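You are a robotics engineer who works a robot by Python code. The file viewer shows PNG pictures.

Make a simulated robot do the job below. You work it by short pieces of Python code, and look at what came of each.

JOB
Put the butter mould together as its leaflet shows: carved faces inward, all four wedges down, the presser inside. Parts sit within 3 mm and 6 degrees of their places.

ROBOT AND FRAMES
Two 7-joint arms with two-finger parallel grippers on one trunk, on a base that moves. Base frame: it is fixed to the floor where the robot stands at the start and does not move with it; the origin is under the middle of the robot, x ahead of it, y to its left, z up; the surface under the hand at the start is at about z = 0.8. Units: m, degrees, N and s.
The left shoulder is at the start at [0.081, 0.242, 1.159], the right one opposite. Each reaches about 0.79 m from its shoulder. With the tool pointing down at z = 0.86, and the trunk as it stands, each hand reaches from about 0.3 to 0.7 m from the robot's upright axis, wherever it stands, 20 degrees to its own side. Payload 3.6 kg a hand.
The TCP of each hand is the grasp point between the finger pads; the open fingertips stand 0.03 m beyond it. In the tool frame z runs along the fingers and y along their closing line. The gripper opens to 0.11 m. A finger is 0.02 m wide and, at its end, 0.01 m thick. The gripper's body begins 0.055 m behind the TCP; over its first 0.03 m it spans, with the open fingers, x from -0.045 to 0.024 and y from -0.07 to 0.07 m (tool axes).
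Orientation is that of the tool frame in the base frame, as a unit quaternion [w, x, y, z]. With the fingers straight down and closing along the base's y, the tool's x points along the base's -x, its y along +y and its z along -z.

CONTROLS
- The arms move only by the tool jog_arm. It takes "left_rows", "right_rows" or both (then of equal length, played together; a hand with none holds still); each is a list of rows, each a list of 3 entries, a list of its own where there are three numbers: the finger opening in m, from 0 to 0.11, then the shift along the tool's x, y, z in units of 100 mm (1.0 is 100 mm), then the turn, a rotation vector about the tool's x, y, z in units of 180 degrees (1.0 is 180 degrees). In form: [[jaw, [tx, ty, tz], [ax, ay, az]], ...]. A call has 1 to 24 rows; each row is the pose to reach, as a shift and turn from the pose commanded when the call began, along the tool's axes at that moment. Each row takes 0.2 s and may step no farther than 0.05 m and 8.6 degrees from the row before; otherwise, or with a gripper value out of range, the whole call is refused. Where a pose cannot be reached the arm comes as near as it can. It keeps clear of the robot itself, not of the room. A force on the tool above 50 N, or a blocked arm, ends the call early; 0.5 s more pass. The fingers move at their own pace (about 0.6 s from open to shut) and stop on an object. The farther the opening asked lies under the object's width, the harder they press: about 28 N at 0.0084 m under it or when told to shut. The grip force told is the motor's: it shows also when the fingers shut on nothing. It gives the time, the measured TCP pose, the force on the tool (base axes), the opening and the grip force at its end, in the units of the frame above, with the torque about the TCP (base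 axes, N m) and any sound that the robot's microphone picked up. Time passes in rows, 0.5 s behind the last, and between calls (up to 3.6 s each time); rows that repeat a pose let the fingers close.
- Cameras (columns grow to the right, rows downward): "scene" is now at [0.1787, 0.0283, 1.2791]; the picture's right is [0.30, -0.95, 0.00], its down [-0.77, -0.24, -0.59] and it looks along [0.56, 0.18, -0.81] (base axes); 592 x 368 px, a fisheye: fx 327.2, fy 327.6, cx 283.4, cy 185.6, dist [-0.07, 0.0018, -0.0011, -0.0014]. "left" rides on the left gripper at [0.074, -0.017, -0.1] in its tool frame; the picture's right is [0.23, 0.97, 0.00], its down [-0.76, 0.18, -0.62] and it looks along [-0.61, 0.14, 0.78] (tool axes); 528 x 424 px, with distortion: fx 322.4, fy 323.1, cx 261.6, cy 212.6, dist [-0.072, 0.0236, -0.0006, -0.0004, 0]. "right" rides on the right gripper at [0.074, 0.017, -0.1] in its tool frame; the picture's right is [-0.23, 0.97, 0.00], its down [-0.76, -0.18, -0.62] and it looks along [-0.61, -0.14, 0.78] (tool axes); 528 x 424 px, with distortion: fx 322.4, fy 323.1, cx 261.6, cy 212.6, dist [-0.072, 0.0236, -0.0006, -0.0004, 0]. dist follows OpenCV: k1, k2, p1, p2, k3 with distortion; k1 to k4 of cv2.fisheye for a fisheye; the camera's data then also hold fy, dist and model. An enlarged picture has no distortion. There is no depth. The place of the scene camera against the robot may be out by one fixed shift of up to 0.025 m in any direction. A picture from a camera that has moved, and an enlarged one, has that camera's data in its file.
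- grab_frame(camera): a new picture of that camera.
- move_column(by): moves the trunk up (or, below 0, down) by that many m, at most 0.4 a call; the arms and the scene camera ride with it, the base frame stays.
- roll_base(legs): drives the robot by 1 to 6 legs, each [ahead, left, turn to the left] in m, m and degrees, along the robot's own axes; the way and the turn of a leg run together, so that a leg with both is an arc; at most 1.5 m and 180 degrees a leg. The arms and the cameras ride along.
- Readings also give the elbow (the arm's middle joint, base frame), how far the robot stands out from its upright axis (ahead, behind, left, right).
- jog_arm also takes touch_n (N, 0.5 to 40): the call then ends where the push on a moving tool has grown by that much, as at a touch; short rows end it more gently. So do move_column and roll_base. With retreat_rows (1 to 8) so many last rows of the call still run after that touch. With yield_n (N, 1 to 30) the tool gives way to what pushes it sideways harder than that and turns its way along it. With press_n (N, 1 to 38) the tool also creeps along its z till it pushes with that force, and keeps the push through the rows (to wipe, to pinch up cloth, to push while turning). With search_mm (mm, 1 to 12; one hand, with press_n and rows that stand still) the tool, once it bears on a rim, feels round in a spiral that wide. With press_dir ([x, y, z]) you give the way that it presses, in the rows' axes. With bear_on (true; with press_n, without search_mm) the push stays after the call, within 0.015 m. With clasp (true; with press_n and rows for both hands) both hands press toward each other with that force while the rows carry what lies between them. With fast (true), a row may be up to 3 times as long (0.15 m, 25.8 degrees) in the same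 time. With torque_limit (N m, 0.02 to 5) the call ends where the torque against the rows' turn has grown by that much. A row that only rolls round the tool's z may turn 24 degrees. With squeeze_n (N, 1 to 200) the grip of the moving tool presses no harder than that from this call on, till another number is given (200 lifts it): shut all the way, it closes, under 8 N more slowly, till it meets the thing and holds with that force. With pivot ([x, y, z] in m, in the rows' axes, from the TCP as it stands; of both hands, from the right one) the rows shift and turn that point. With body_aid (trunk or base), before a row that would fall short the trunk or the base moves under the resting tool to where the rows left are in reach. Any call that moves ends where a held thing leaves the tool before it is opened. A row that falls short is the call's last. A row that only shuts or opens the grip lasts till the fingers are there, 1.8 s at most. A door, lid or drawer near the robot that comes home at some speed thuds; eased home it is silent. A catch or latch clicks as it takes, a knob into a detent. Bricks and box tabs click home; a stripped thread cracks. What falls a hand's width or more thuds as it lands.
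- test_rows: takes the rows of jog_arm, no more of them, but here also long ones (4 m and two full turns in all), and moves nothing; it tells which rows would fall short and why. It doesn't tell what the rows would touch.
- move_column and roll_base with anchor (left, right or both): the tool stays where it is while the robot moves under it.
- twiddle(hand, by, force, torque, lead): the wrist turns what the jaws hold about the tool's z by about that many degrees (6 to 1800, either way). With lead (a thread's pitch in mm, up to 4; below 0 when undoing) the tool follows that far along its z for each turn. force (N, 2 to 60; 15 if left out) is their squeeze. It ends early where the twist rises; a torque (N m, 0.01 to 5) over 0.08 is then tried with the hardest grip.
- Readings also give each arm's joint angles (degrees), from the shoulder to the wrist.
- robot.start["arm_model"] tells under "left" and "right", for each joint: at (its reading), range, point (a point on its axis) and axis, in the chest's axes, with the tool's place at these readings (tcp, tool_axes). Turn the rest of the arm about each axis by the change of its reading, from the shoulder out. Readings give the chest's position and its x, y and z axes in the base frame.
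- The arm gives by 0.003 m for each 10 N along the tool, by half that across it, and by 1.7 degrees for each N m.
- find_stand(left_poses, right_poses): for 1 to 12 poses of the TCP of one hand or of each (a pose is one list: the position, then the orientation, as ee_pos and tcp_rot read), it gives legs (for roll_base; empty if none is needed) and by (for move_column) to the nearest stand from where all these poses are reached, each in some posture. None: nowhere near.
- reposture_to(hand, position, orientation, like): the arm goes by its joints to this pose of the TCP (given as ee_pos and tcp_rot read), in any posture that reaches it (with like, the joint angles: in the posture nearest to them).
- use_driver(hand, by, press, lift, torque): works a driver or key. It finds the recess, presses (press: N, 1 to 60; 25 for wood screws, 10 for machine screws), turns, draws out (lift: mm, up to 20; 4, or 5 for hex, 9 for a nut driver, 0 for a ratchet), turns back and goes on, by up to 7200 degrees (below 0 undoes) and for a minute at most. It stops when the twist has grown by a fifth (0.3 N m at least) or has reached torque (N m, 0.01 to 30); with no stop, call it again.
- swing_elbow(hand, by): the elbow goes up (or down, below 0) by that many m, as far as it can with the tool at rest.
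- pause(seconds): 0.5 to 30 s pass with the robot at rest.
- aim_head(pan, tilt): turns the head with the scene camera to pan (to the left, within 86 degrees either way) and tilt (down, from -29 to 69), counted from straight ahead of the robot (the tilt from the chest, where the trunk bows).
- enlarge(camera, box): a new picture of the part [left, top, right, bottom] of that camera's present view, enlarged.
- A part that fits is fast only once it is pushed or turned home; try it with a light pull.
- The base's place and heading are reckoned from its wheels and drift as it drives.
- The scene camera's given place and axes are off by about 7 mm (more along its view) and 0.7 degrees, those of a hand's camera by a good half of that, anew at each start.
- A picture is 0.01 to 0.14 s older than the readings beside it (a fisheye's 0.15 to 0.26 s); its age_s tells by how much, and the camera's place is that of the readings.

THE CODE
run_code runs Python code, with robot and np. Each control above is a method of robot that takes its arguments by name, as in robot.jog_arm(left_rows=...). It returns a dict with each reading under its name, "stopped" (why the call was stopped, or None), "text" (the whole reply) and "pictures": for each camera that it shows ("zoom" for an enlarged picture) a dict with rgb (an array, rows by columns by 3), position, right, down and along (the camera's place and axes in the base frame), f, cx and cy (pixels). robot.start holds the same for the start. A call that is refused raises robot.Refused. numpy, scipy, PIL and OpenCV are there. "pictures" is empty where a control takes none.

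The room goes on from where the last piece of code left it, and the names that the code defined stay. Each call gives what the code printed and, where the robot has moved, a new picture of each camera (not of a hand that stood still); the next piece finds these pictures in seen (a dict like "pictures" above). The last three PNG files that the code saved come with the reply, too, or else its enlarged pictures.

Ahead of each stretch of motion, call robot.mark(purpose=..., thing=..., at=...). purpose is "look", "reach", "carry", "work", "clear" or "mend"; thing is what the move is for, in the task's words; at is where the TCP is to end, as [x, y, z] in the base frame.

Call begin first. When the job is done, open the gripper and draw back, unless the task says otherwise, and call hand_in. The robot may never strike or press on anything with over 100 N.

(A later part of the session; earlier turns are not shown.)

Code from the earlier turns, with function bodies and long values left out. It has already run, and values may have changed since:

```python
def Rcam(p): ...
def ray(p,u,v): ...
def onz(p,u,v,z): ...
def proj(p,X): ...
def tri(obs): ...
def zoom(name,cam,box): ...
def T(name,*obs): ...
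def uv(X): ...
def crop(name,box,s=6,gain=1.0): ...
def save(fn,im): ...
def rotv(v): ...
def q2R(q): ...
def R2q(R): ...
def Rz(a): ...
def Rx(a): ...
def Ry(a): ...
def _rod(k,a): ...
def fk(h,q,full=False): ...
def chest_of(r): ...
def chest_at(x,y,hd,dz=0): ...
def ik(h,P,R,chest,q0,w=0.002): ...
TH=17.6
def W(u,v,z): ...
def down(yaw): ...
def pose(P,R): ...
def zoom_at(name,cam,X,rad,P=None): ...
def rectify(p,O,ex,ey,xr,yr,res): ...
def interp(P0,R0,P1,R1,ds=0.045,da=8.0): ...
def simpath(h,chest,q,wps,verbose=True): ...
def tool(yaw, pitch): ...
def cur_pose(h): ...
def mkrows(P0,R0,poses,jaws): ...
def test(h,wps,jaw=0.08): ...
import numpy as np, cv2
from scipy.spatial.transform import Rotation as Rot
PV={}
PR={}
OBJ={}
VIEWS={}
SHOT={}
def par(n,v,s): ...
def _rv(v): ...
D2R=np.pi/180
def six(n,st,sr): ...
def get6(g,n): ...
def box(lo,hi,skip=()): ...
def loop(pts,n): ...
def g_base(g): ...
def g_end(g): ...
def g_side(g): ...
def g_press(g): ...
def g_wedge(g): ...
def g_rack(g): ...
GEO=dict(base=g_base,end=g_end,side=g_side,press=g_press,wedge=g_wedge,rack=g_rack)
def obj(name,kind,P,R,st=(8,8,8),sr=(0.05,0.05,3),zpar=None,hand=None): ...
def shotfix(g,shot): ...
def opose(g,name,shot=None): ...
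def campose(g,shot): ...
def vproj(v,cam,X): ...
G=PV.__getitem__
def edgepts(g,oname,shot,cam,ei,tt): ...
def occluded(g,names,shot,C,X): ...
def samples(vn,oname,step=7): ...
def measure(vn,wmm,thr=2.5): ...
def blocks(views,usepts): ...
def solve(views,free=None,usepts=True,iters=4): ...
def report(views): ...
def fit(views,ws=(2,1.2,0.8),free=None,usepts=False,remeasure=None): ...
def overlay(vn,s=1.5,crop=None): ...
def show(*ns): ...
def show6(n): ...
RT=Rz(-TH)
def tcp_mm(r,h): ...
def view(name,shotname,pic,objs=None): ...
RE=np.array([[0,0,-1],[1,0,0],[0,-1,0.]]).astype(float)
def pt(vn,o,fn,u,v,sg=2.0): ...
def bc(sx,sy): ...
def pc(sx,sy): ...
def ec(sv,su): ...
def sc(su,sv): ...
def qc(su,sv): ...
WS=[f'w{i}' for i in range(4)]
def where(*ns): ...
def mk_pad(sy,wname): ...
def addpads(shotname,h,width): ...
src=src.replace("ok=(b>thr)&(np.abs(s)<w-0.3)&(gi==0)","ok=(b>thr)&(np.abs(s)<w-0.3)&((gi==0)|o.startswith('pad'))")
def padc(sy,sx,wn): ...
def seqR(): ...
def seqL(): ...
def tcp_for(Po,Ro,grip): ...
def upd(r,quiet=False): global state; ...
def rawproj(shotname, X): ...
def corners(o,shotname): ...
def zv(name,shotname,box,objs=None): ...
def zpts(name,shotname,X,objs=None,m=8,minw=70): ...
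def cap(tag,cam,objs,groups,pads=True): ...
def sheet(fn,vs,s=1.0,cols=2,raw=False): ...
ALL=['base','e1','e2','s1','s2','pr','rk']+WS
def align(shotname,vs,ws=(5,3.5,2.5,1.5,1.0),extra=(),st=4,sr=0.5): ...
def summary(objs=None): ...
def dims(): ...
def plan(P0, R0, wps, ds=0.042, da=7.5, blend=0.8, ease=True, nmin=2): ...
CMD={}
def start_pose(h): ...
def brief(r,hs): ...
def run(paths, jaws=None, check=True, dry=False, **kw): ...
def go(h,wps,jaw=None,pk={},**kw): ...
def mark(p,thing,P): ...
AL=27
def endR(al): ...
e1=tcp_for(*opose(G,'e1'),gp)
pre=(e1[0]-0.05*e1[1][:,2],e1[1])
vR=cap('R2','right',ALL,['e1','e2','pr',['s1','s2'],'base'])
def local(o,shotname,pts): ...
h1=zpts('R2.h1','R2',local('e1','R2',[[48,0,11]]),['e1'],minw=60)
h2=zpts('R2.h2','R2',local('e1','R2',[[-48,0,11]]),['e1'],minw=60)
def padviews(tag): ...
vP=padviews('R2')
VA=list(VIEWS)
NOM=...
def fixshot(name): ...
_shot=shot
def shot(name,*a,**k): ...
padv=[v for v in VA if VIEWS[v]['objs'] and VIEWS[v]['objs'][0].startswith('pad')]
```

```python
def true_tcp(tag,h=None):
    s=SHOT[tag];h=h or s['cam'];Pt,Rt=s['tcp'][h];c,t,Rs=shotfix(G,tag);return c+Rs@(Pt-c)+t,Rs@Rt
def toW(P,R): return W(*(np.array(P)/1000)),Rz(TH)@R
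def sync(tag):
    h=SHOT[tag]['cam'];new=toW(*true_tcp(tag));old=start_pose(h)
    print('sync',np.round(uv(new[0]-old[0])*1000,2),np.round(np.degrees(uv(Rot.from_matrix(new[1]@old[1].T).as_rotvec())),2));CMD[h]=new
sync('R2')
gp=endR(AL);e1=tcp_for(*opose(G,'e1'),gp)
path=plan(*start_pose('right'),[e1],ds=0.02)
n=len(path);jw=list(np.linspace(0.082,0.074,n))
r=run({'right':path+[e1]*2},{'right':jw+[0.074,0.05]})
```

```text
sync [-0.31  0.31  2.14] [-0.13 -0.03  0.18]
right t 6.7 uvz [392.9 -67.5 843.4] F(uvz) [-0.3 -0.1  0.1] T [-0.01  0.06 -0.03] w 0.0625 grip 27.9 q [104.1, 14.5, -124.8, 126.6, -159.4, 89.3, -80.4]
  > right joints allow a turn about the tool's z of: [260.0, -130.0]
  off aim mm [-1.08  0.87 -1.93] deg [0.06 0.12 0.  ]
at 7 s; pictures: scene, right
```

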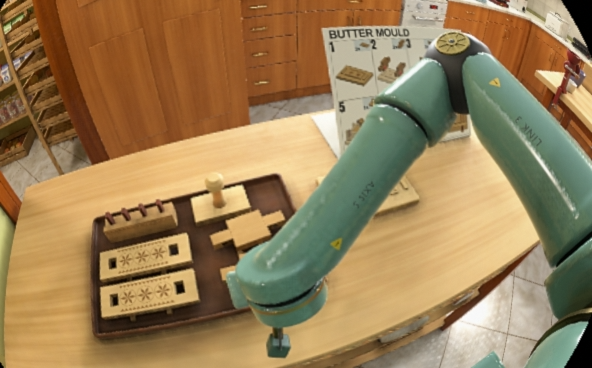

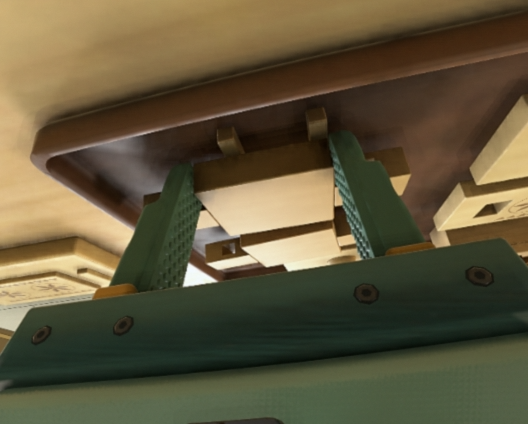

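```python
def inhand(new,old,h,Pt,Rt,st=(2,2,2),sr=(1.5,1.5,1.5)):
    P,R=opose(G,old) if isinstance(old,str) else old
    obj(new,OBJ[old]['kind'] if isinstance(old,str) else new_kind,Rt.T@(P-Pt),Rt.T@R,st=st,sr=sr,hand=h)
def cmd_mm(h): P,R=start_pose(h);return RT@P*1000,RT@R
inhand('e1h','e1','right',*cmd_mm('right'))
ST=['base','e2','s1','s2','pr','rk']+WS
vR=cap('R3','right',ST+['e1h'],['e1h','e2',['s1','s2'],'base']);vP=padviews('R3')
align('R3',vR[1:],ws=(2.5,1.5,1.0),st=1.5,sr=0.2)
fit(vR[:1]+vP,ws=(2,1.2,0.7),free=lambda n:n.startswith('e1h.') or n.startswith('open.R3'))
VA=list(VIEWS);solve(VA,usepts=False,iters=3);fit(VA,ws=(0.6,),remeasure=vR+vP)
show6('R3');show6('e1h');show('open.R3right');report(vR+vP);print(true_tcp('R3')[0],cmd_mm('right')[0])
P,R=opose(G,'e1h','R3');print(P,Rot.from_matrix(R@RE.T).as_rotvec()/D2R);where('e1','e2','base')
sheet('a.png',vR,1.2)
```

```text
R3.tx=0.28(0.32) R3.ty=-0.50(0.28) R3.tz=0.53(0.31) R3.rx=-0.05(0.03) R3.ry=-0.01(0.05) R3.rz=0.04(0.05)
e1h.tx=-0.86(0.41) e1h.ty=-0.20(0.11) e1h.tz=0.28(0.80) e1h.rx=-0.34(0.22) e1h.ry=0.19(0.14) e1h.rz=0.16(0.16)
open.R3right=62.55(0.13)
R3.e1h e1h:152/0.05
R3.e2 e2:192/0.07
R3.s1 s1:71/0.21 s2:109/0.13
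R3.base base:154/0.33
R3.p0 pad-1.R3right:57/0.05
R3.p1 pad1.R3right:60/0.05
[393.5361 -67.7842 844.7696] [393.9782 -68.3225 845.3329]
[429.8094 -68.9372 822.3562] [ 0.4329  0.2257 -1.5308]
e1 [429.35 -69.12 822.23] rot [ 0.    0.   -1.53] sd [0.53 0.28 0.  ]
e2 [508.85 -67.26 822.23] rot [ 0.    0.   -1.03] sd [0.55 0.29 0.  ]
base [ 525.84 -323.13  816.4 ] rot [ 0.    0.   -1.12] sd [0.66 0.47 0.  ]
at 7 s; pictures: a.png
```

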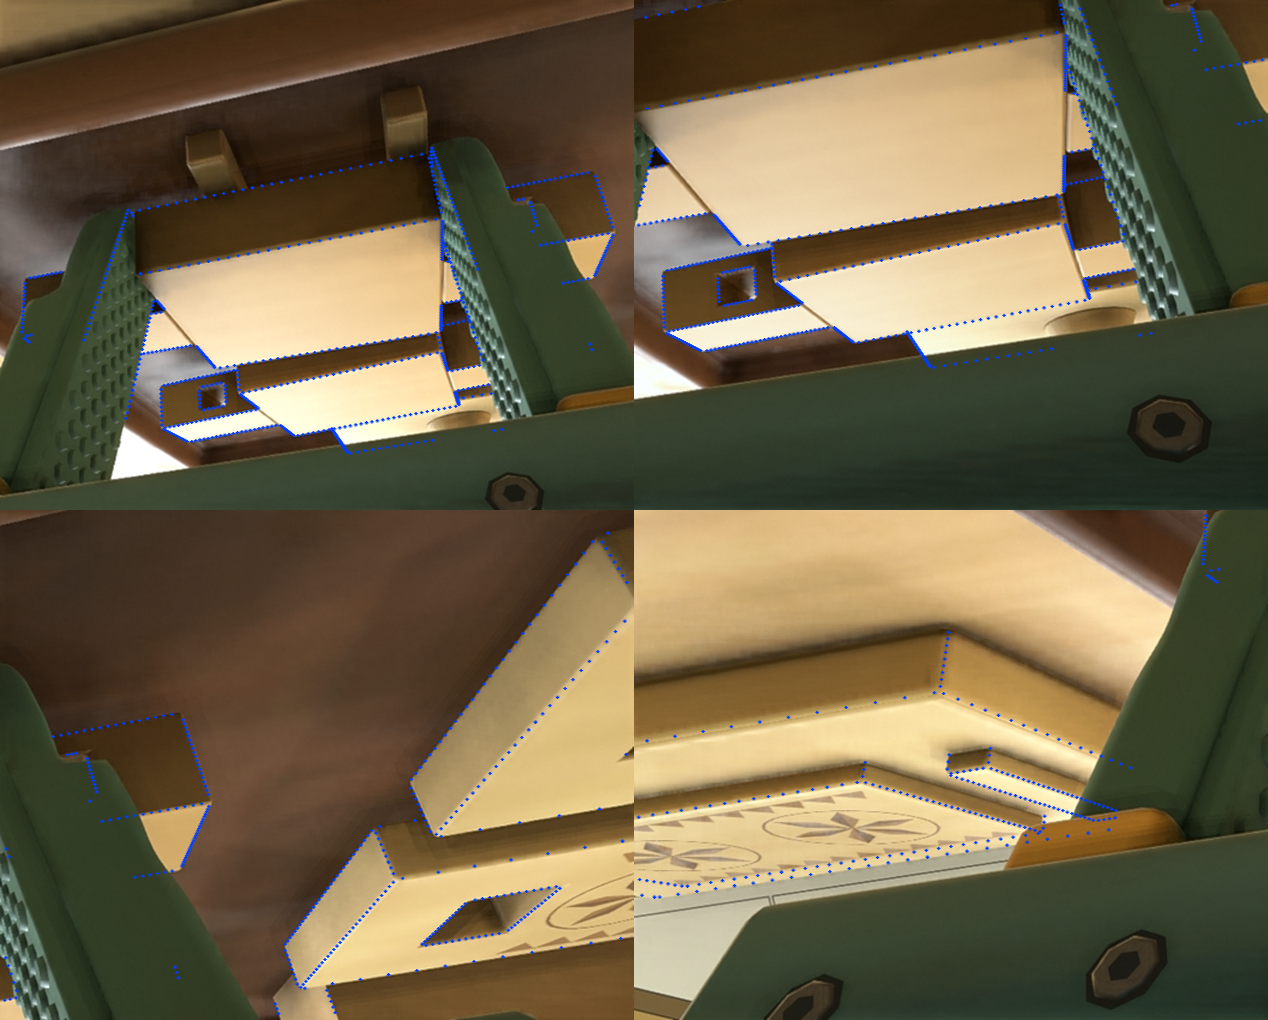

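```python
def boxpts(lo,hi,st=8):
    ax=[np.linspace(a,b,max(2,int((b-a)/st)+1)) for a,b in zip(lo,hi)];Gd=np.stack(np.meshgrid(*ax,indexing='ij'),-1).reshape(-1,3)
    return Gd[((Gd==np.array(lo))|(Gd==np.array(hi))).any(1)]
def handpts(h,w):
    w=w*500;s=1 if h=='right' else -1;D={}
    D['fing']=np.vstack([boxpts([-10,w,-2],[10,w+10,29.5],4),boxpts([-10,-w-10,-2],[10,-w,29.5],4),boxpts([-10,w,-55],[10,w+19,-2],5),boxpts([-10,-w-19,-55],[10,-w,-2],5)])
    D['body']=np.vstack([boxpts([-45,-70,-85],[24,70,-55]),boxpts([-50,-70,-125],[35,70,-85]),boxpts([-52,-52,-230],[52,52,-125])])
    pm,Rm=NOM[h];D['cam']=boxpts([-20,-20,-75],[20,20,5])@Rm.T+pm
    return D
def static_boxes(names):
    B=[]
    for n in names:
        P,R=opose(G,n);B+=[(n,P,R,np.array(lo,float),np.array(hi,float)) for lo,hi in GEO[OBJ[n]['kind']](G)[1]]
    zT=PV['zT'];I=np.eye(3);o=np.zeros(3)
    B.append(('table',o,I,np.array([255,-780,zT-800]),np.array([830,520,zT])))
    Pt=np.array([505,35,zT]);Rt=Rz(-1.6)
    for lo,hi in [([-133,-205,0],[133,205,5]),([-135,-205,0],[-123,205,16]),([123,-205,0],[135,205,16]),([-135,-207,0],[135,-195,16]),([-135,195,0],[135,207,16])]: B.append(('tray',Pt,Rt,np.array(lo,float),np.array(hi,float)))
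    B.append(('leaflet',np.array([615,-308,zT]),Rz(-0.5)@Ry(30),np.array([0,-425,0.]),np.array([60,3,330.])))
    return B
def clearance(h,path,w,held,names,skip=()):
    D=handpts(h,w if np.isscalar(w) else max(w))
    if held:
        P,R=opose(G,held);D['held']=np.vstack([boxpts(lo,hi,5) for lo,hi in GEO[OBJ[held]['kind']](G)[1]])@R.T+P
    B=static_boxes(names);best={}
    for i,(Pw,Rw) in enumerate(path):
        P,R=RT@Pw*1000,RT@Rw
        for k,X in D.items():
            Y=X@R.T+P
            for n,Pb,Rb,lo,hi in B:
                x=(Y-Pb)@Rb;q=np.maximum(lo-x,x-hi);d=(np.linalg.norm(np.maximum(q,0),axis=1)+np.minimum(q.max(1),0)).min()
                if d<best.get((k,n),(1e9,))[0]: best[(k,n)]=(round(float(d),1),i)
    print('rows',len(path),'clear:',[(k[0]+'/'+k[1],v) for k,v in sorted(best.items(),key=lambda kv:kv[1][0]) if v[0]<35][:10])
def tcp_hold(held,Po,Ro):
    p,r=opose(G,held);Rt=Ro@r.T;return toW(Po-Rt@p,Rt)
def on_base(x,y,z,R=np.eye(3)):
    P,Rb=opose(G,'base');return P+Rb@np.array([x,y,z]),Rb@R
def gy(): return (PV['pL']/2+PV['rIn'])/2
UP=np.array([0,0,1e-3])
sync('R3')
P0,R0=start_pose('right')
tgt=tcp_hold('e1h',*on_base(0,gy(),PV['eH']/2))
wps=[(P0+UP*55,R0),(tgt[0]+UP*55,tgt[1]),(tgt[0]+UP*14,tgt[1])]
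path=plan(P0,R0,wps);clearance('right',path[1:],0.0625,'e1h',ST)
print(uv(tgt[0]))
```

```text
sync [-0.44  0.54 -0.56] [ 0.05  0.04 -0.03]
rows 19 clear: [('held/base', (8.3, 18)), ('held/table', (27.9, 18)), ('held/tray', (29.1, 6)), ('held/e2', (32.9, 6))]
[ 0.5279 -0.2827  0.8825]
at 7 s; pictures: none, as the robot has not moved
```

```python
mark('carry','first end board',tgt[0])
r=run({'right':path})
inhand('e1g','e1h','right',np.zeros(3),np.eye(3),st=(1,0.3,1),sr=(0.5,1.5,0.5))
vR=cap('R4','right',ST+['e1g'],['e1g','base']);vP=padviews('R4')
vS=cap('S4','scene',ST+['e1g'],['e1g','base'])
sheet('a.png',vR+vS,1.1)
```

```text
right t 11.8 uvz [ 527.2 -285.3  896.8] F(uvz) [ 0.   0.1 -0.2] T [-0.    0.02  0.01] w 0.0625 grip 28.4 q [76.4, 57.8, -86.1, 72.1, -52.0, 79.4, -123.2]
  > right joints allow a turn about the tool's z of: [320.0, -50.0]
  off aim mm [-0.68 -2.58  0.32] deg [ 0.09 -0.06 -0.06]
at 12 s; pictures: scene, right, a.png
```

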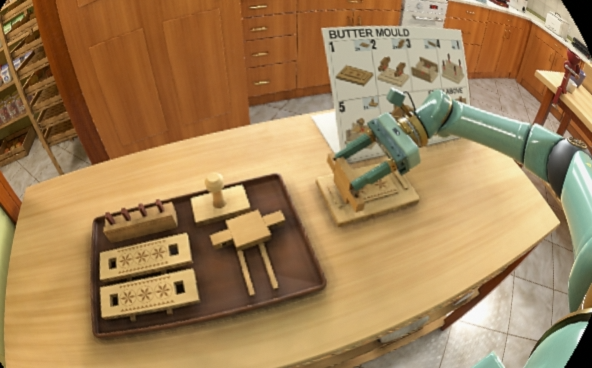

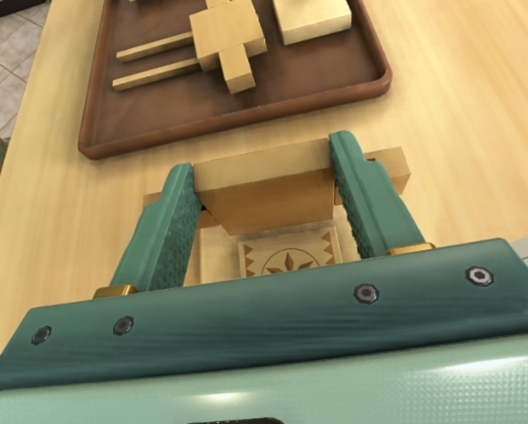

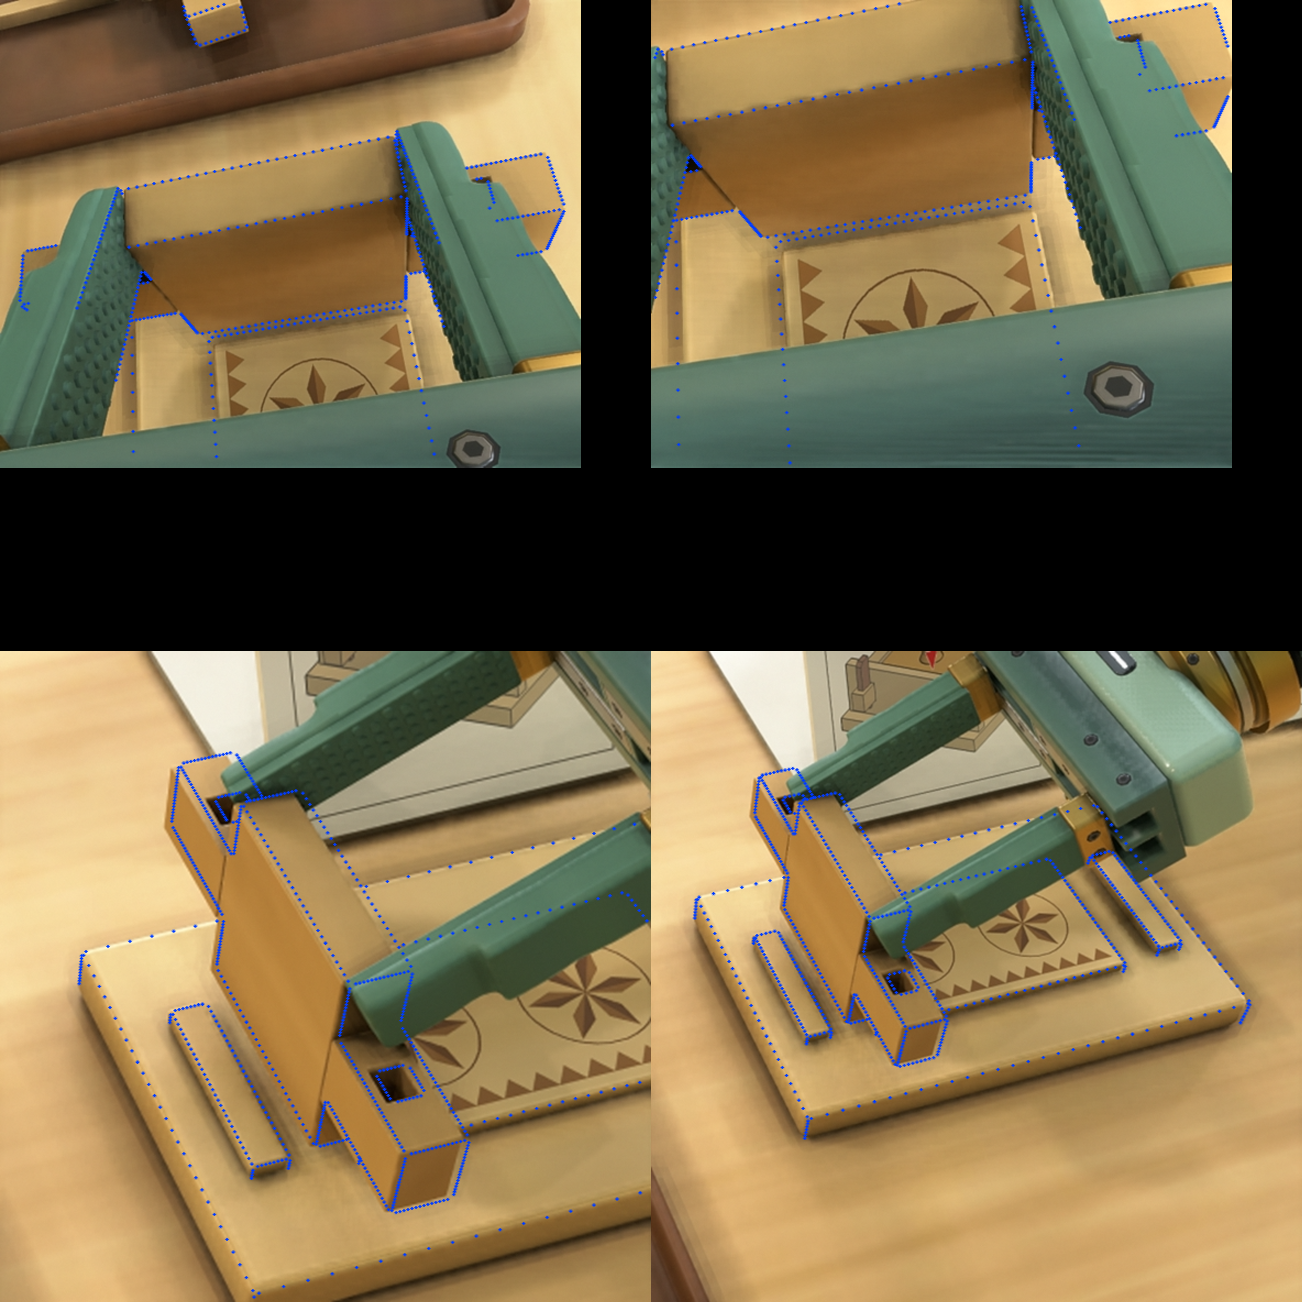

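```python
def opose(g,name,shot=None):
    o=OBJ[name];t,R=get6(g,name);P=o['P']+t;R=R@o['R']
    if o['zpar']: P=P+np.array([0,0,o['zpar'](g)])
    if o['hand'] and shot:
        shot=SHOT[shot].get('link',{}).get(o['hand'],shot)
        s=SHOT[shot];Pt,Rt=s['tcp'][o['hand']]
        if s['cam']==o['hand']:
            c,t,Rs=shotfix(g,shot);Pt=c+Rs@(Pt-c)+t;Rt=Rs@Rt
        P,R=Pt+Rt@P,Rt@R
        if s['stand']:
            t,Rs=get6(g,s['stand']);P=Rs@P+t;R=Rs@R
    return P,R
SHOT['S4']['link']={'right':'R4'}
for v in vS: VIEWS[v]['objs']=['e1g','base']
v2=[zpts('R4.e2','R4',np.vstack([corners(o,'R4') for o in ('e2','pr')]),['e2','pr']),zpts('S4.t','S4',np.vstack([corners(o,'S4') for o in ('e2','pr','s1')]),['e2','pr','s1','s2'])]
align('S4',[vS[1],v2[1]],ws=(1.5,1.0),st=1,sr=0.1)
align('R4',vR+v2[:1]+vS[:1],ws=(2.5,1.8,1.2),st=1.5,sr=0.2)
new=vR+vS+vP+v2
fit(new,ws=(1.2,0.8),free=lambda n:n.split('.')[0] in('e1g','R4','S4'))
VA=list(VIEWS);solve(VA,usepts=False,iters=3);fit(VA,ws=(0.6,),remeasure=new)
def rel(o,tag,ref='base'):
    P,R=opose(G,o,tag);Pb,Rb=opose(G,ref,tag);return Rb.T@(P-Pb),Rb.T@R
def prel(o,tag,ref='base',R0=np.eye(3)):
    p,r=rel(o,tag,ref);print(o,'in',ref,np.round(p,2),'deg',np.round(Rot.from_matrix(r@R0.T).as_rotvec()/D2R,2))
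show6('R4');show6('S4');show6('e1g');report(new);summary(['base','e2']);prel('e1g','R4');print('groove',gy(),'half h',PV['eH']/2)
sheet('a.png',vR[1:]+v2[:1]+vS,1.0)
```

```text
R4.tx=-0.19(0.37) R4.ty=0.58(0.38) R4.tz=0.03(0.34) R4.rx=-0.08(0.05) R4.ry=0.05(0.06) R4.rz=-0.05(0.05)
S4.tx=-0.05(0.21) S4.ty=-0.00(0.21) S4.tz=0.04(0.20) S4.rx=-0.01(0.04) S4.ry=0.00(0.04) S4.rz=-0.03(0.04)
e1g.tx=0.08(0.27) e1g.ty=0.06(0.07) e1g.tz=1.04(0.46) e1g.rx=0.29(0.05) e1g.ry=-0.26(0.09) e1g.rz=0.27(0.06)
R4.e1g e1g:153/0.09
R4.base base:49/0.24
S4.e1g e1g:285/0.14 base:143/0.07
S4.base e1g:187/0.14 base:221/0.12
R4.p0 pad-1.R4right:57/0.03
R4.p1 pad1.R4right:57/0.09
R4.e2 e2:176/0.11 pr:52/0.14
S4.t e2:117/0.13 pr:51/0.31 s1:154/0.11 s2:146/0.07
zT=801.25(1.62) zRail=12.04(1.57) bW=119.30(0.17) bL=189.02(0.23) bH=13.64(1.57) pW=62.54(0.13) pL=108.44(0.17) pH=5.72(0.05) rIn=71.56(0.10) rOut=81.82(0.11) rL=54.95(0.14)
eL=63.39(0.06) eT=15.66(0.05) eH=59.56(0.07) eTip=67.87(0.06) tH=21.97(0.04) hIn=43.42(0.05) hOut=53.13(0.07) hW=8.38(0.07)
sL=183.65(0.17) sT=11.45(0.06) sH=59.76(0.09) mC=62.94(0.06) mW=17.48(0.05) mH=23.67(0.05) mWb=18.00(3.00) mHb=23.00(3.00)
qW=61.95(0.16) qL=107.83(0.12) qH=14.83(1.84) wW=16.07(0.07) wT=6.90(0.07) wC=4.28(0.06) wD=5.14(0.09) zW=871.51(0.43)
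bev.base=0.43(0.20) bev.end=0.18(0.07) bev.side=0.40(0.11) bev.press=0.53(0.25) bev.wedge=0.69(0.11)
base [ 526.66 -323.9   814.89] rot [ 0.   0.  -1.1] sd [0.37 0.41 0.  ]
e2 [509.3  -67.47 821.13] rot [ 0.    0.   -1.03] sd [0.33 0.26 0.  ]
padX=0.01(0.25) padY=0.73(0.13) padZ=29.99(0.60) padW=19.66(0.10)
{'scene': np.float64(1.0006), 'left': np.float64(1.0), 'right': np.float64(1.0012)}
m.scene1.tx=-4.76(0.45) m.scene1.ty=-2.67(0.50) m.scene1.tz=-16.80(0.76) m.scene1.rx=0.09(0.05) m.scene1.ry=-0.29(0.05) m.scene1.rz=0.83(0.05)
m.left.tx=-2.21(0.19) m.left.ty=-0.40(0.38) m.left.tz=6.74(0.52) m.left.rx=-0.35(0.08) m.left.ry=-0.19(0.07) m.left.rz=0.04(0.04)
m.right.tx=-0.87(0.13) m.right.ty=-0.69(0.34) m.right.tz=-2.60(0.49) m.right.rx=-0.20(0.04) m.right.ry=0.26(0.04) m.right.rz=-0.19(0.03)
e1g in base [-1.37 62.22 45.47] deg [-0.29  0.43  0.07]
groove 62.88918521595166 half h 29.77805905584409
at 12 s; pictures: a.png
```

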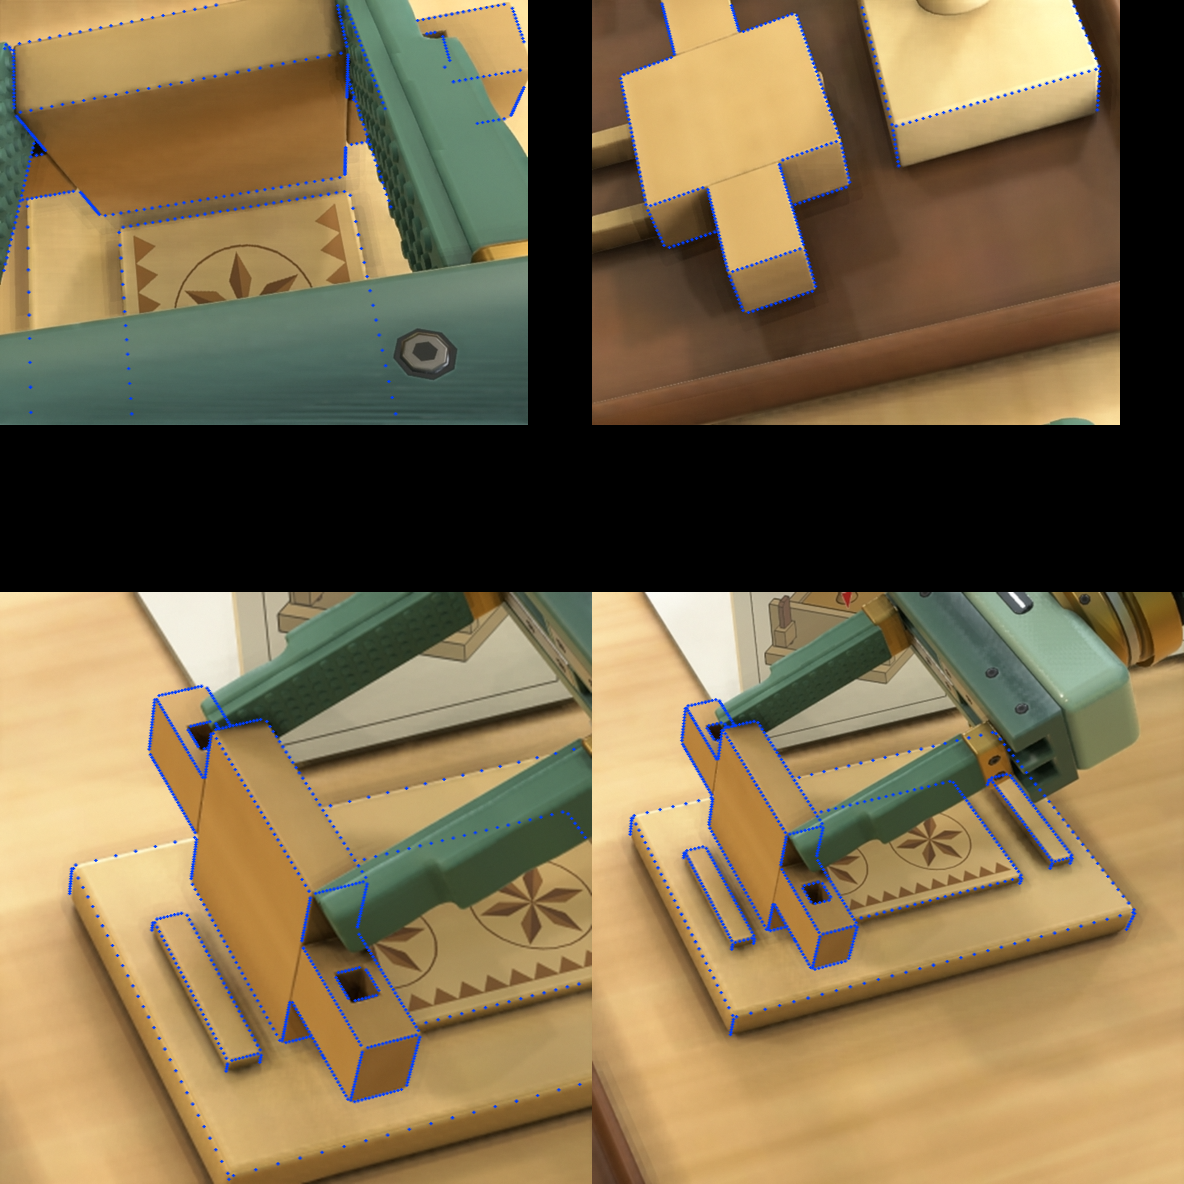

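```python
sync('R4')
tgt=tcp_hold('e1g',*on_base(0,gy(),PV['eH']/2))
path=[(tgt[0]+UP*z,tgt[1]) for z in (12,9,6.5,4,2,0.8,0,-0.6)]
r=run({'right':path},touch_n=3.0)
inhand('e1i','e1g','right',np.zeros(3),np.eye(3),st=(0.3,0.1,0.3),sr=(0.2,0.7,0.2))
def look2(n,objs,gR,gS,h='right'):
    vR=cap(h[0].upper()+str(n),h,objs,gR);vS=cap('S'+str(n),'scene',objs,gS);SHOT['S'+str(n)]['link']={h:h[0].upper()+str(n)};return vR,vS
vR,vS=look2(5,ST+['e1i'],[['e1i','base'],['e2','pr']],[['e1i'],['base','e1i'],['e2','pr','s1']])
VIEWS[vS[0]]['objs']=['e1i','base']
def settle(n,new,objs,h='right',ws=(2,1.3,0.8,0.6)):
    tags=[h[0].upper()+str(n),'S'+str(n)]
    fit(new,ws=ws,free=lambda k:k.split('.')[0] in objs+tags)
settle(5,vR+vS,['e1i']);report(vR+vS);show6('R5');show6('e1i');prel('e1i','R5')
sheet('a.png',[vR[0],vS[0]],1.1)
```

```text
sync [-0.65 -2.19  0.67] [-0.02  0.06 -0.04]
right t 13.8 uvz [ 529.2 -284.   881.3] F(uvz) [ 0.   0.  -0.9] T [-0.03 -0.03  0.01] w 0.0625 grip 28.0 q [74.6, 56.2, -85.7, 69.7, -51.5, 79.4, -125.7]
STOPPED stopped in row 7 (right hand): the force on the tool changed by as much as was asked; the commanded pose now lies on the row's line, as far along as the tool got
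  > right joints allow a turn about the tool's z of: [320.0, -50.0]
  > stopped in row 7 (right hand): the force on the tool changed by as much as was asked; the commanded pose now lies on the row's line, as far along as the tool got
  off aim mm [0.87 0.43 0.56] deg [ 0.05 -0.24  0.12]
R5.e1i e1i:121/0.11 base:42/0.31
R5.e2 e2:147/0.14 pr:45/0.16
S5.e1i e1i:253/0.11 base:158/0.19
S5.base base:214/0.18 e1i:161/0.11
S5.e2 e2:117/0.11 pr:51/0.36 s1:155/0.14
R5.tx=-0.73(0.08) R5.ty=-0.56(0.08) R5.tz=0.84(0.12) R5.rx=-0.09(0.03) R5.ry=0.06(0.05) R5.rz=-0.01(0.02)
e1i.tx=0.04(0.07) e1i.ty=-0.05(0.04) e1i.tz=-0.11(0.09) e1i.rx=0.03(0.04) e1i.ry=0.02(0.08) e1i.rz=0.08(0.05)
e1i in base [ 1.22 63.3  31.48] deg [ 0.   -0.05  0.1 ]
at 14 s; pictures: scene, right, a.png
```

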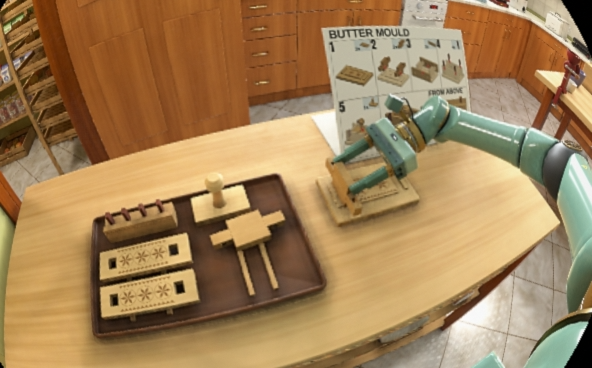

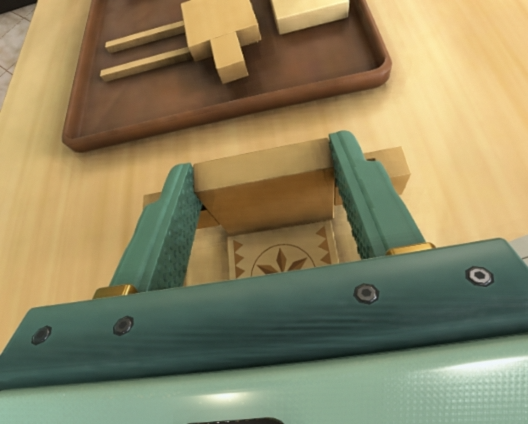

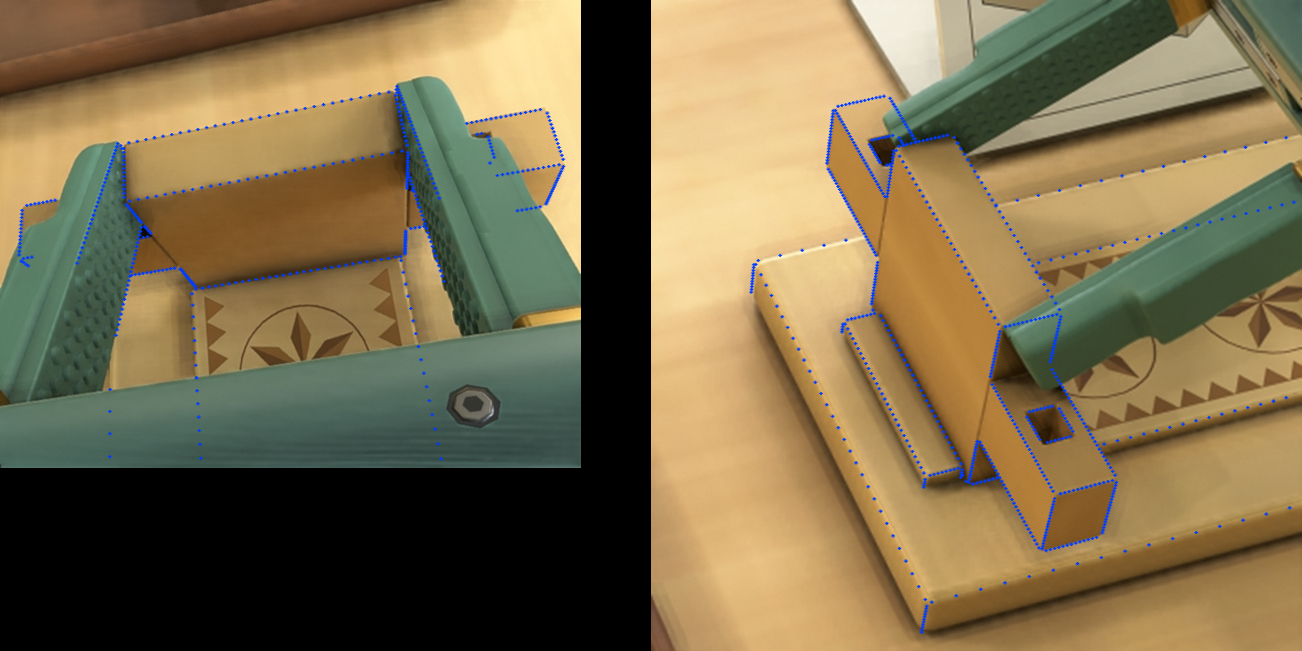

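```python
f1=zpts('S5.foot','S5',local('base','S5',[[-31,63,3]]),['e1i','base'],minw=50)
f2=zpts('R5.c1','R5',local('base','R5',[[-31,54,5]]),['e1i','base'],minw=70);f3=zpts('R5.c2','R5',local('base','R5',[[31,54,5]]),['e1i','base'],minw=70)
new=vR+vS+[f1,f2,f3]
for v in new: measure(v,0.8)
VA=list(VIEWS);solve(VA,usepts=False,iters=3);fit(VA,ws=(0.6,),remeasure=new)
report(new);summary(['base']);prel('e1i','R5');prel('e1g','R4');show6('R5');show6('S5')
sheet('a.png',[f1],1.8);sheet('b.png',[f2,f3],1.3);sheet('c.png',[f1],1.8,raw=True)
```

```text
R5.e1i e1i:121/0.12 base:42/0.17
R5.e2 e2:146/0.12 pr:43/0.16
S5.e1i e1i:253/0.11 base:158/0.14
S5.base base:217/0.19 e1i:161/0.11
S5.e2 e2:117/0.14 pr:51/0.33 s1:155/0.13
S5.foot e1i:217/0.11 base:154/0.11
R5.c1 e1i:43/0.16 base:15/0.06
R5.c2 e1i:34/0.12 base:15/0.05
zT=801.00(1.59) zRail=12.15(1.57) bW=119.28(0.15) bL=189.05(0.21) bH=13.52(1.57) pW=62.69(0.10) pL=108.31(0.15) pH=5.68(0.04) rIn=71.70(0.09) rOut=81.83(0.09) rL=54.88(0.12)
eL=63.39(0.06) eT=15.64(0.04) eH=59.63(0.07) eTip=67.85(0.06) tH=22.00(0.04) hIn=43.42(0.05) hOut=53.18(0.06) hW=8.31(0.06)
sL=183.62(0.16) sT=11.47(0.06) sH=59.76(0.08) mC=62.93(0.06) mW=17.47(0.05) mH=23.66(0.05) mWb=18.00(3.00) mHb=23.00(3.00)
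qW=61.86(0.15) qL=107.82(0.11) qH=14.89(1.84) wW=16.07(0.07) wT=6.90(0.07) wC=4.28(0.06) wD=5.15(0.09) zW=871.36(0.29)
bev.base=0.26(0.17) bev.end=0.25(0.06) bev.side=0.40(0.11) bev.press=0.46(0.24) bev.wedge=0.69(0.11)
base [ 526.94 -323.85  814.52] rot [ 0.    0.   -1.08] sd [0.28 0.34 0.  ]
padX=0.01(0.23) padY=0.71(0.12) padZ=30.03(0.43) padW=19.65(0.09)
{'scene': np.float64(1.0004), 'left': np.float64(1.0002), 'right': np.float64(1.0013)}
m.scene1.tx=-4.94(0.41) m.scene1.ty=-2.73(0.42) m.scene1.tz=-16.48(0.62) m.scene1.rx=0.08(0.04) m.scene1.ry=-0.28(0.04) m.scene1.rz=0.84(0.04)
m.left.tx=-2.24(0.19) m.left.ty=-0.46(0.28) m.left.tz=6.84(0.38) m.left.rx=-0.35(0.08) m.left.ry=-0.18(0.07) m.left.rz=0.03(0.04)
m.right.tx=-0.85(0.12) m.right.ty=-0.76(0.22) m.right.tz=-2.50(0.32) m.right.rx=-0.21(0.04) m.right.ry=0.25(0.04) m.right.rz=-0.19(0.03)
e1i in base [ 1.3  63.33 31.56] deg [-0.01 -0.16  0.13]
e1g in base [-1.38 62.29 45.55] deg [-0.29  0.42  0.07]
R5.tx=-0.50(0.28) R5.ty=-0.52(0.28) R5.tz=0.57(0.26) R5.rx=-0.04(0.04) R5.ry=0.04(0.05) R5.rz=0.01(0.04)
S5.tx=0.04(0.20) S5.ty=-0.12(0.20) S5.tz=0.10(0.18) S5.rx=-0.00(0.03) S5.ry=0.01(0.03) S5.rz=-0.02(0.03)
at 14 s; pictures: a.png, b.png, c.png
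```

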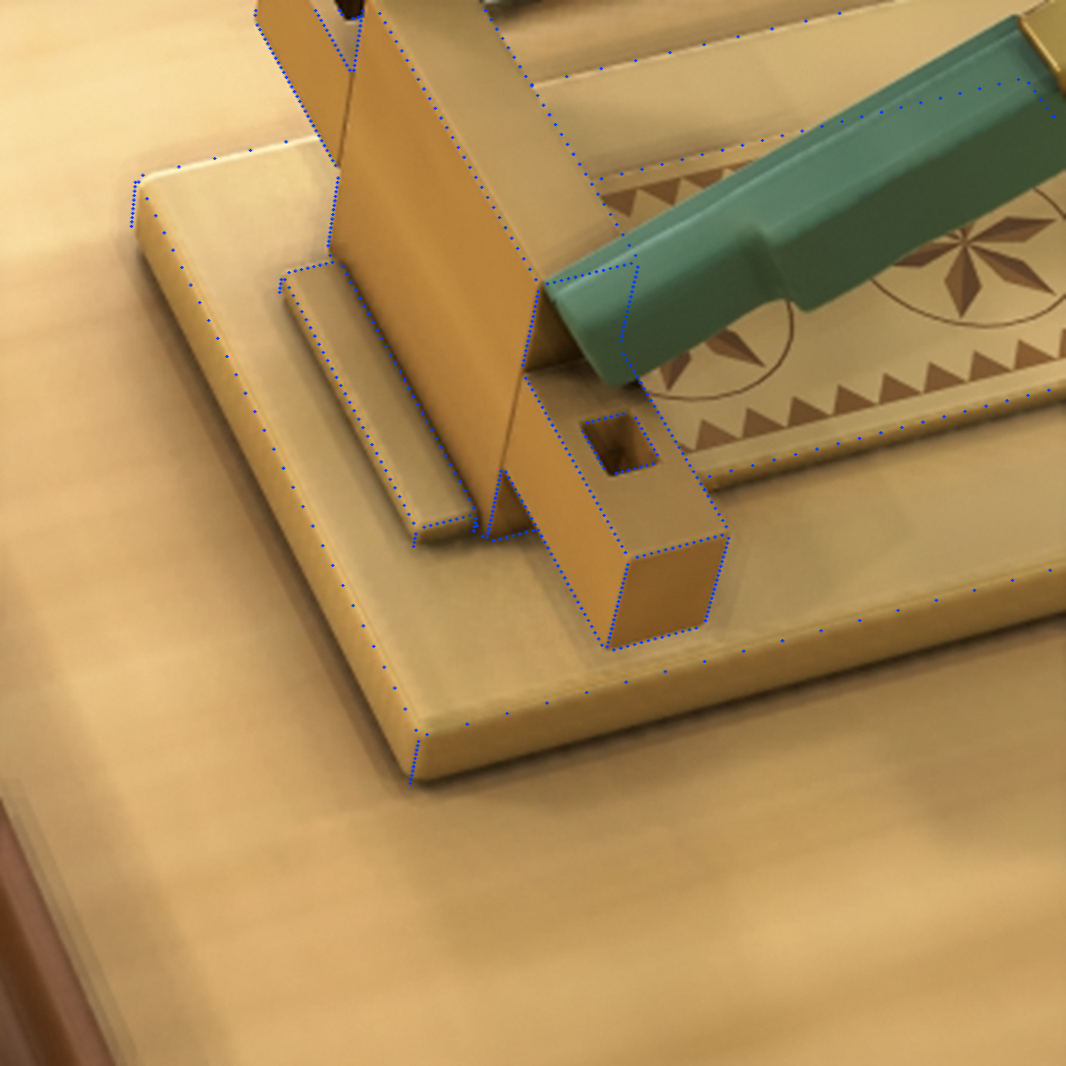

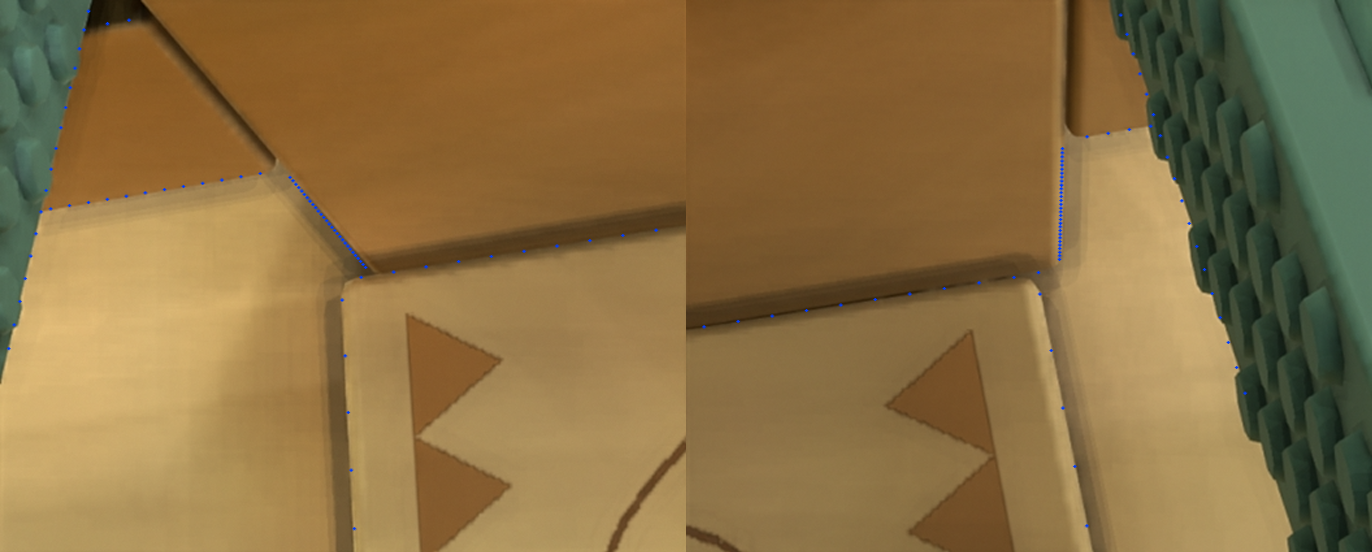

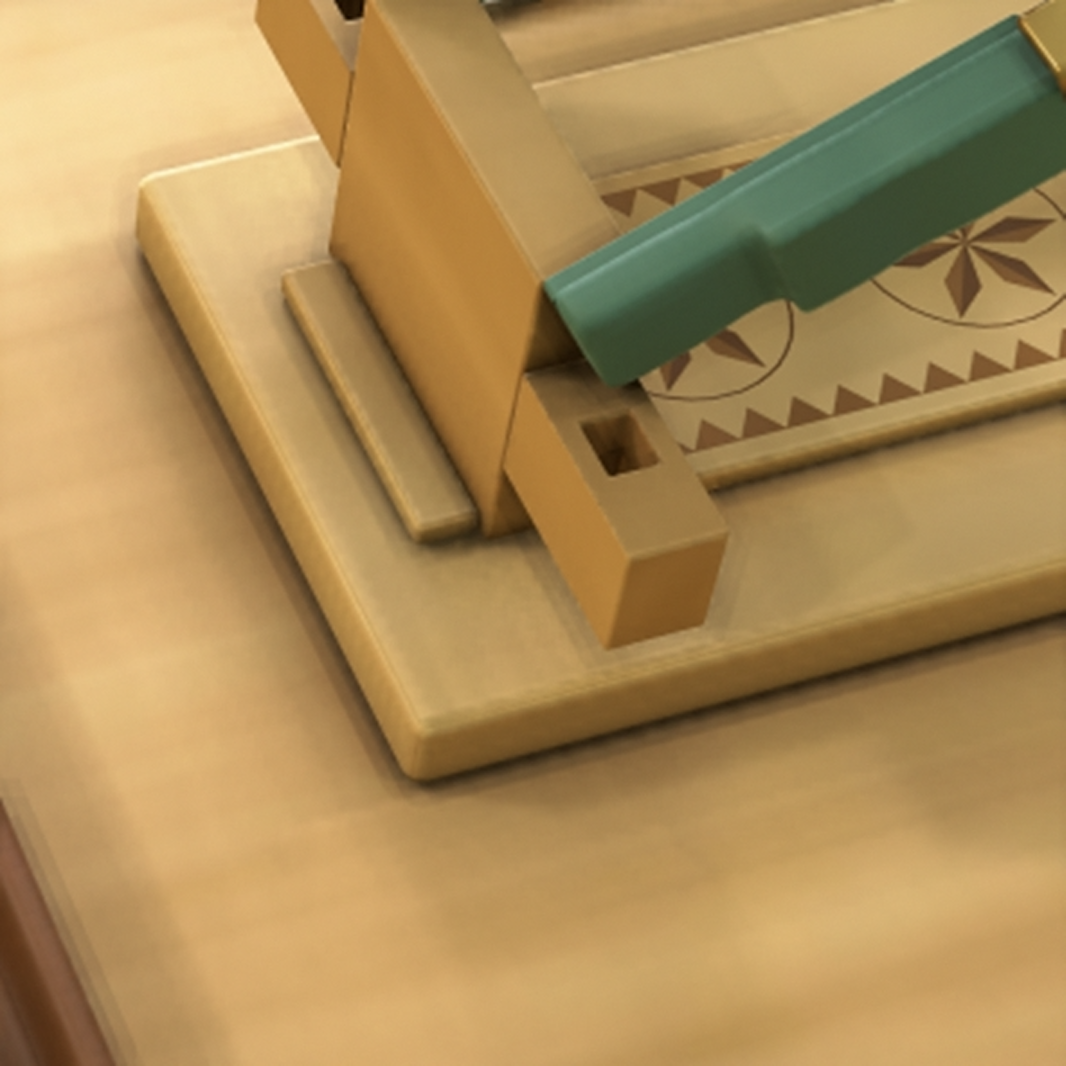

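```python
s2_=src[src.index('def edgepts'):src.index('def occluded')]
s2_=s2_.replace("r=g('bev.'+OBJ[oname]['kind']);","r=g('bev.'+OBJ[oname]['kind']);r=np.where(ei<8,g('bev.slab'),r)[:,None] if OBJ[oname]['kind']=='base' else r;")
par('bev.slab',2.0,0.3);exec(s2_)
PR['bev.base']=(0.8,0.2)
solve(VA,usepts=False,iters=3);show('zT','bH','pH','bev.slab','bev.base','bW','bL','pL','rIn');where('base');prel('e1i','R5')
sync('R5')
p,r_=rel('e1i','R5')
tgt=tcp_hold('e1i',*on_base(0,gy(),p[2]-0.6))
obj('E1','end',*on_base(0,gy(),0),st=(2,1,0),sr=(0.02,0.02,1));OBJ['E1']['P'][2]=0;OBJ['E1']['zpar']=lambda g:g('zT')+g('bH')+g('eH')/2
gp=endR(AL);e2=tcp_for(*opose(G,'e2'),gp);pre=(e2[0]-0.05*e2[1][:,2],e2[1])
back=(tgt[0]-0.025*tgt[1][:,2]+UP*35,tgt[1])
mid=((back[0]+pre[0])/2+UP*35+W(-0.02,0,0),Rot.from_matrix([tgt[1],pre[1]]).mean().as_matrix())
p2=plan(*tgt,[back,mid,pre])
clearance('right',p2,0.082,None,ST+['E1'])
```

```text
zT=801.22(1.59) bH=13.63(1.57) pH=5.40(0.09) bev.slab=1.56(0.25) bev.base=0.55(0.15) bW=119.88(0.18) bL=189.57(0.22) pL=108.42(0.15) rIn=71.62(0.08)
base [ 526.9  -323.81  814.85] rot [ 0.    0.   -1.07] sd [0.28 0.34 0.  ]
e1i in base [ 1.32 63.31 31.22] deg [-0.01 -0.14  0.14]
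sync [0.58 0.08 1.4 ] [-0.02  0.08  0.01]
rows 20 clear: [('fing/E1', (10.2, 0))]
at 14 s; pictures: none, as the robot has not moved
```

```python
mark('clear','first end board',back[0])
r=run({'right':[tgt,tgt,tgt]+p2[:4]},{'right':[0.05,0.05,0.082]+[0.082]*4})
mark('reach','second end board',e2[0])
r=run({'right':p2[4:]})
ST=['base','E1','e2','s1','s2','pr','rk']+WS
vR=cap('R6','right',ST,['e2','pr',['s1','s2']])
align('R6',vR,ws=(2,1.3,0.8,0.6),st=1,sr=0.15);report(vR);show6('R6')
sheet('a.png',vR[:2],1.0)
```

```text
right t 15.9 uvz [ 511.8 -275.8  929.8] F(uvz) [ 0.9 -0.3  0.4] T [ 0.03 -0.01  0.01] w 0.0815 grip 0.1 q [82.7, 61.4, -86.1, 83.0, -62.8, 78.8, -122.4]
  > right joints allow a turn about the tool's z of: [310.0, -50.0]
  off aim mm [-0.78  0.68 -2.58] deg [ 0.15 -0.19 -0.42]
right t 19.5 uvz [450.9 -70.5 888.8] F(uvz) [-1.2 -0.5 -0.3] T [-0.02  0.01  0.  ] w 0.0815 grip 0.1 q [106.8, 22.7, -116.4, 121.8, -150.4, 83.8, -99.5]
  > right joints allow a turn about the tool's z of: [290.0, -110.0]
  off aim mm [-0.03  1.86 -0.48] deg [ 0.43 -0.04 -0.17]
R6.e2 e2:264/0.08
R6.pr pr:72/0.07
R6.s1 s1:35/0.23 s2:110/0.13
R6.tx=-0.02(0.08) R6.ty=0.08(0.08) R6.tz=0.59(0.07) R6.rx=-0.08(0.03) R6.ry=0.04(0.04) R6.rz=-0.03(0.03)
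at 19 s; pictures: scene, right, a.png
```

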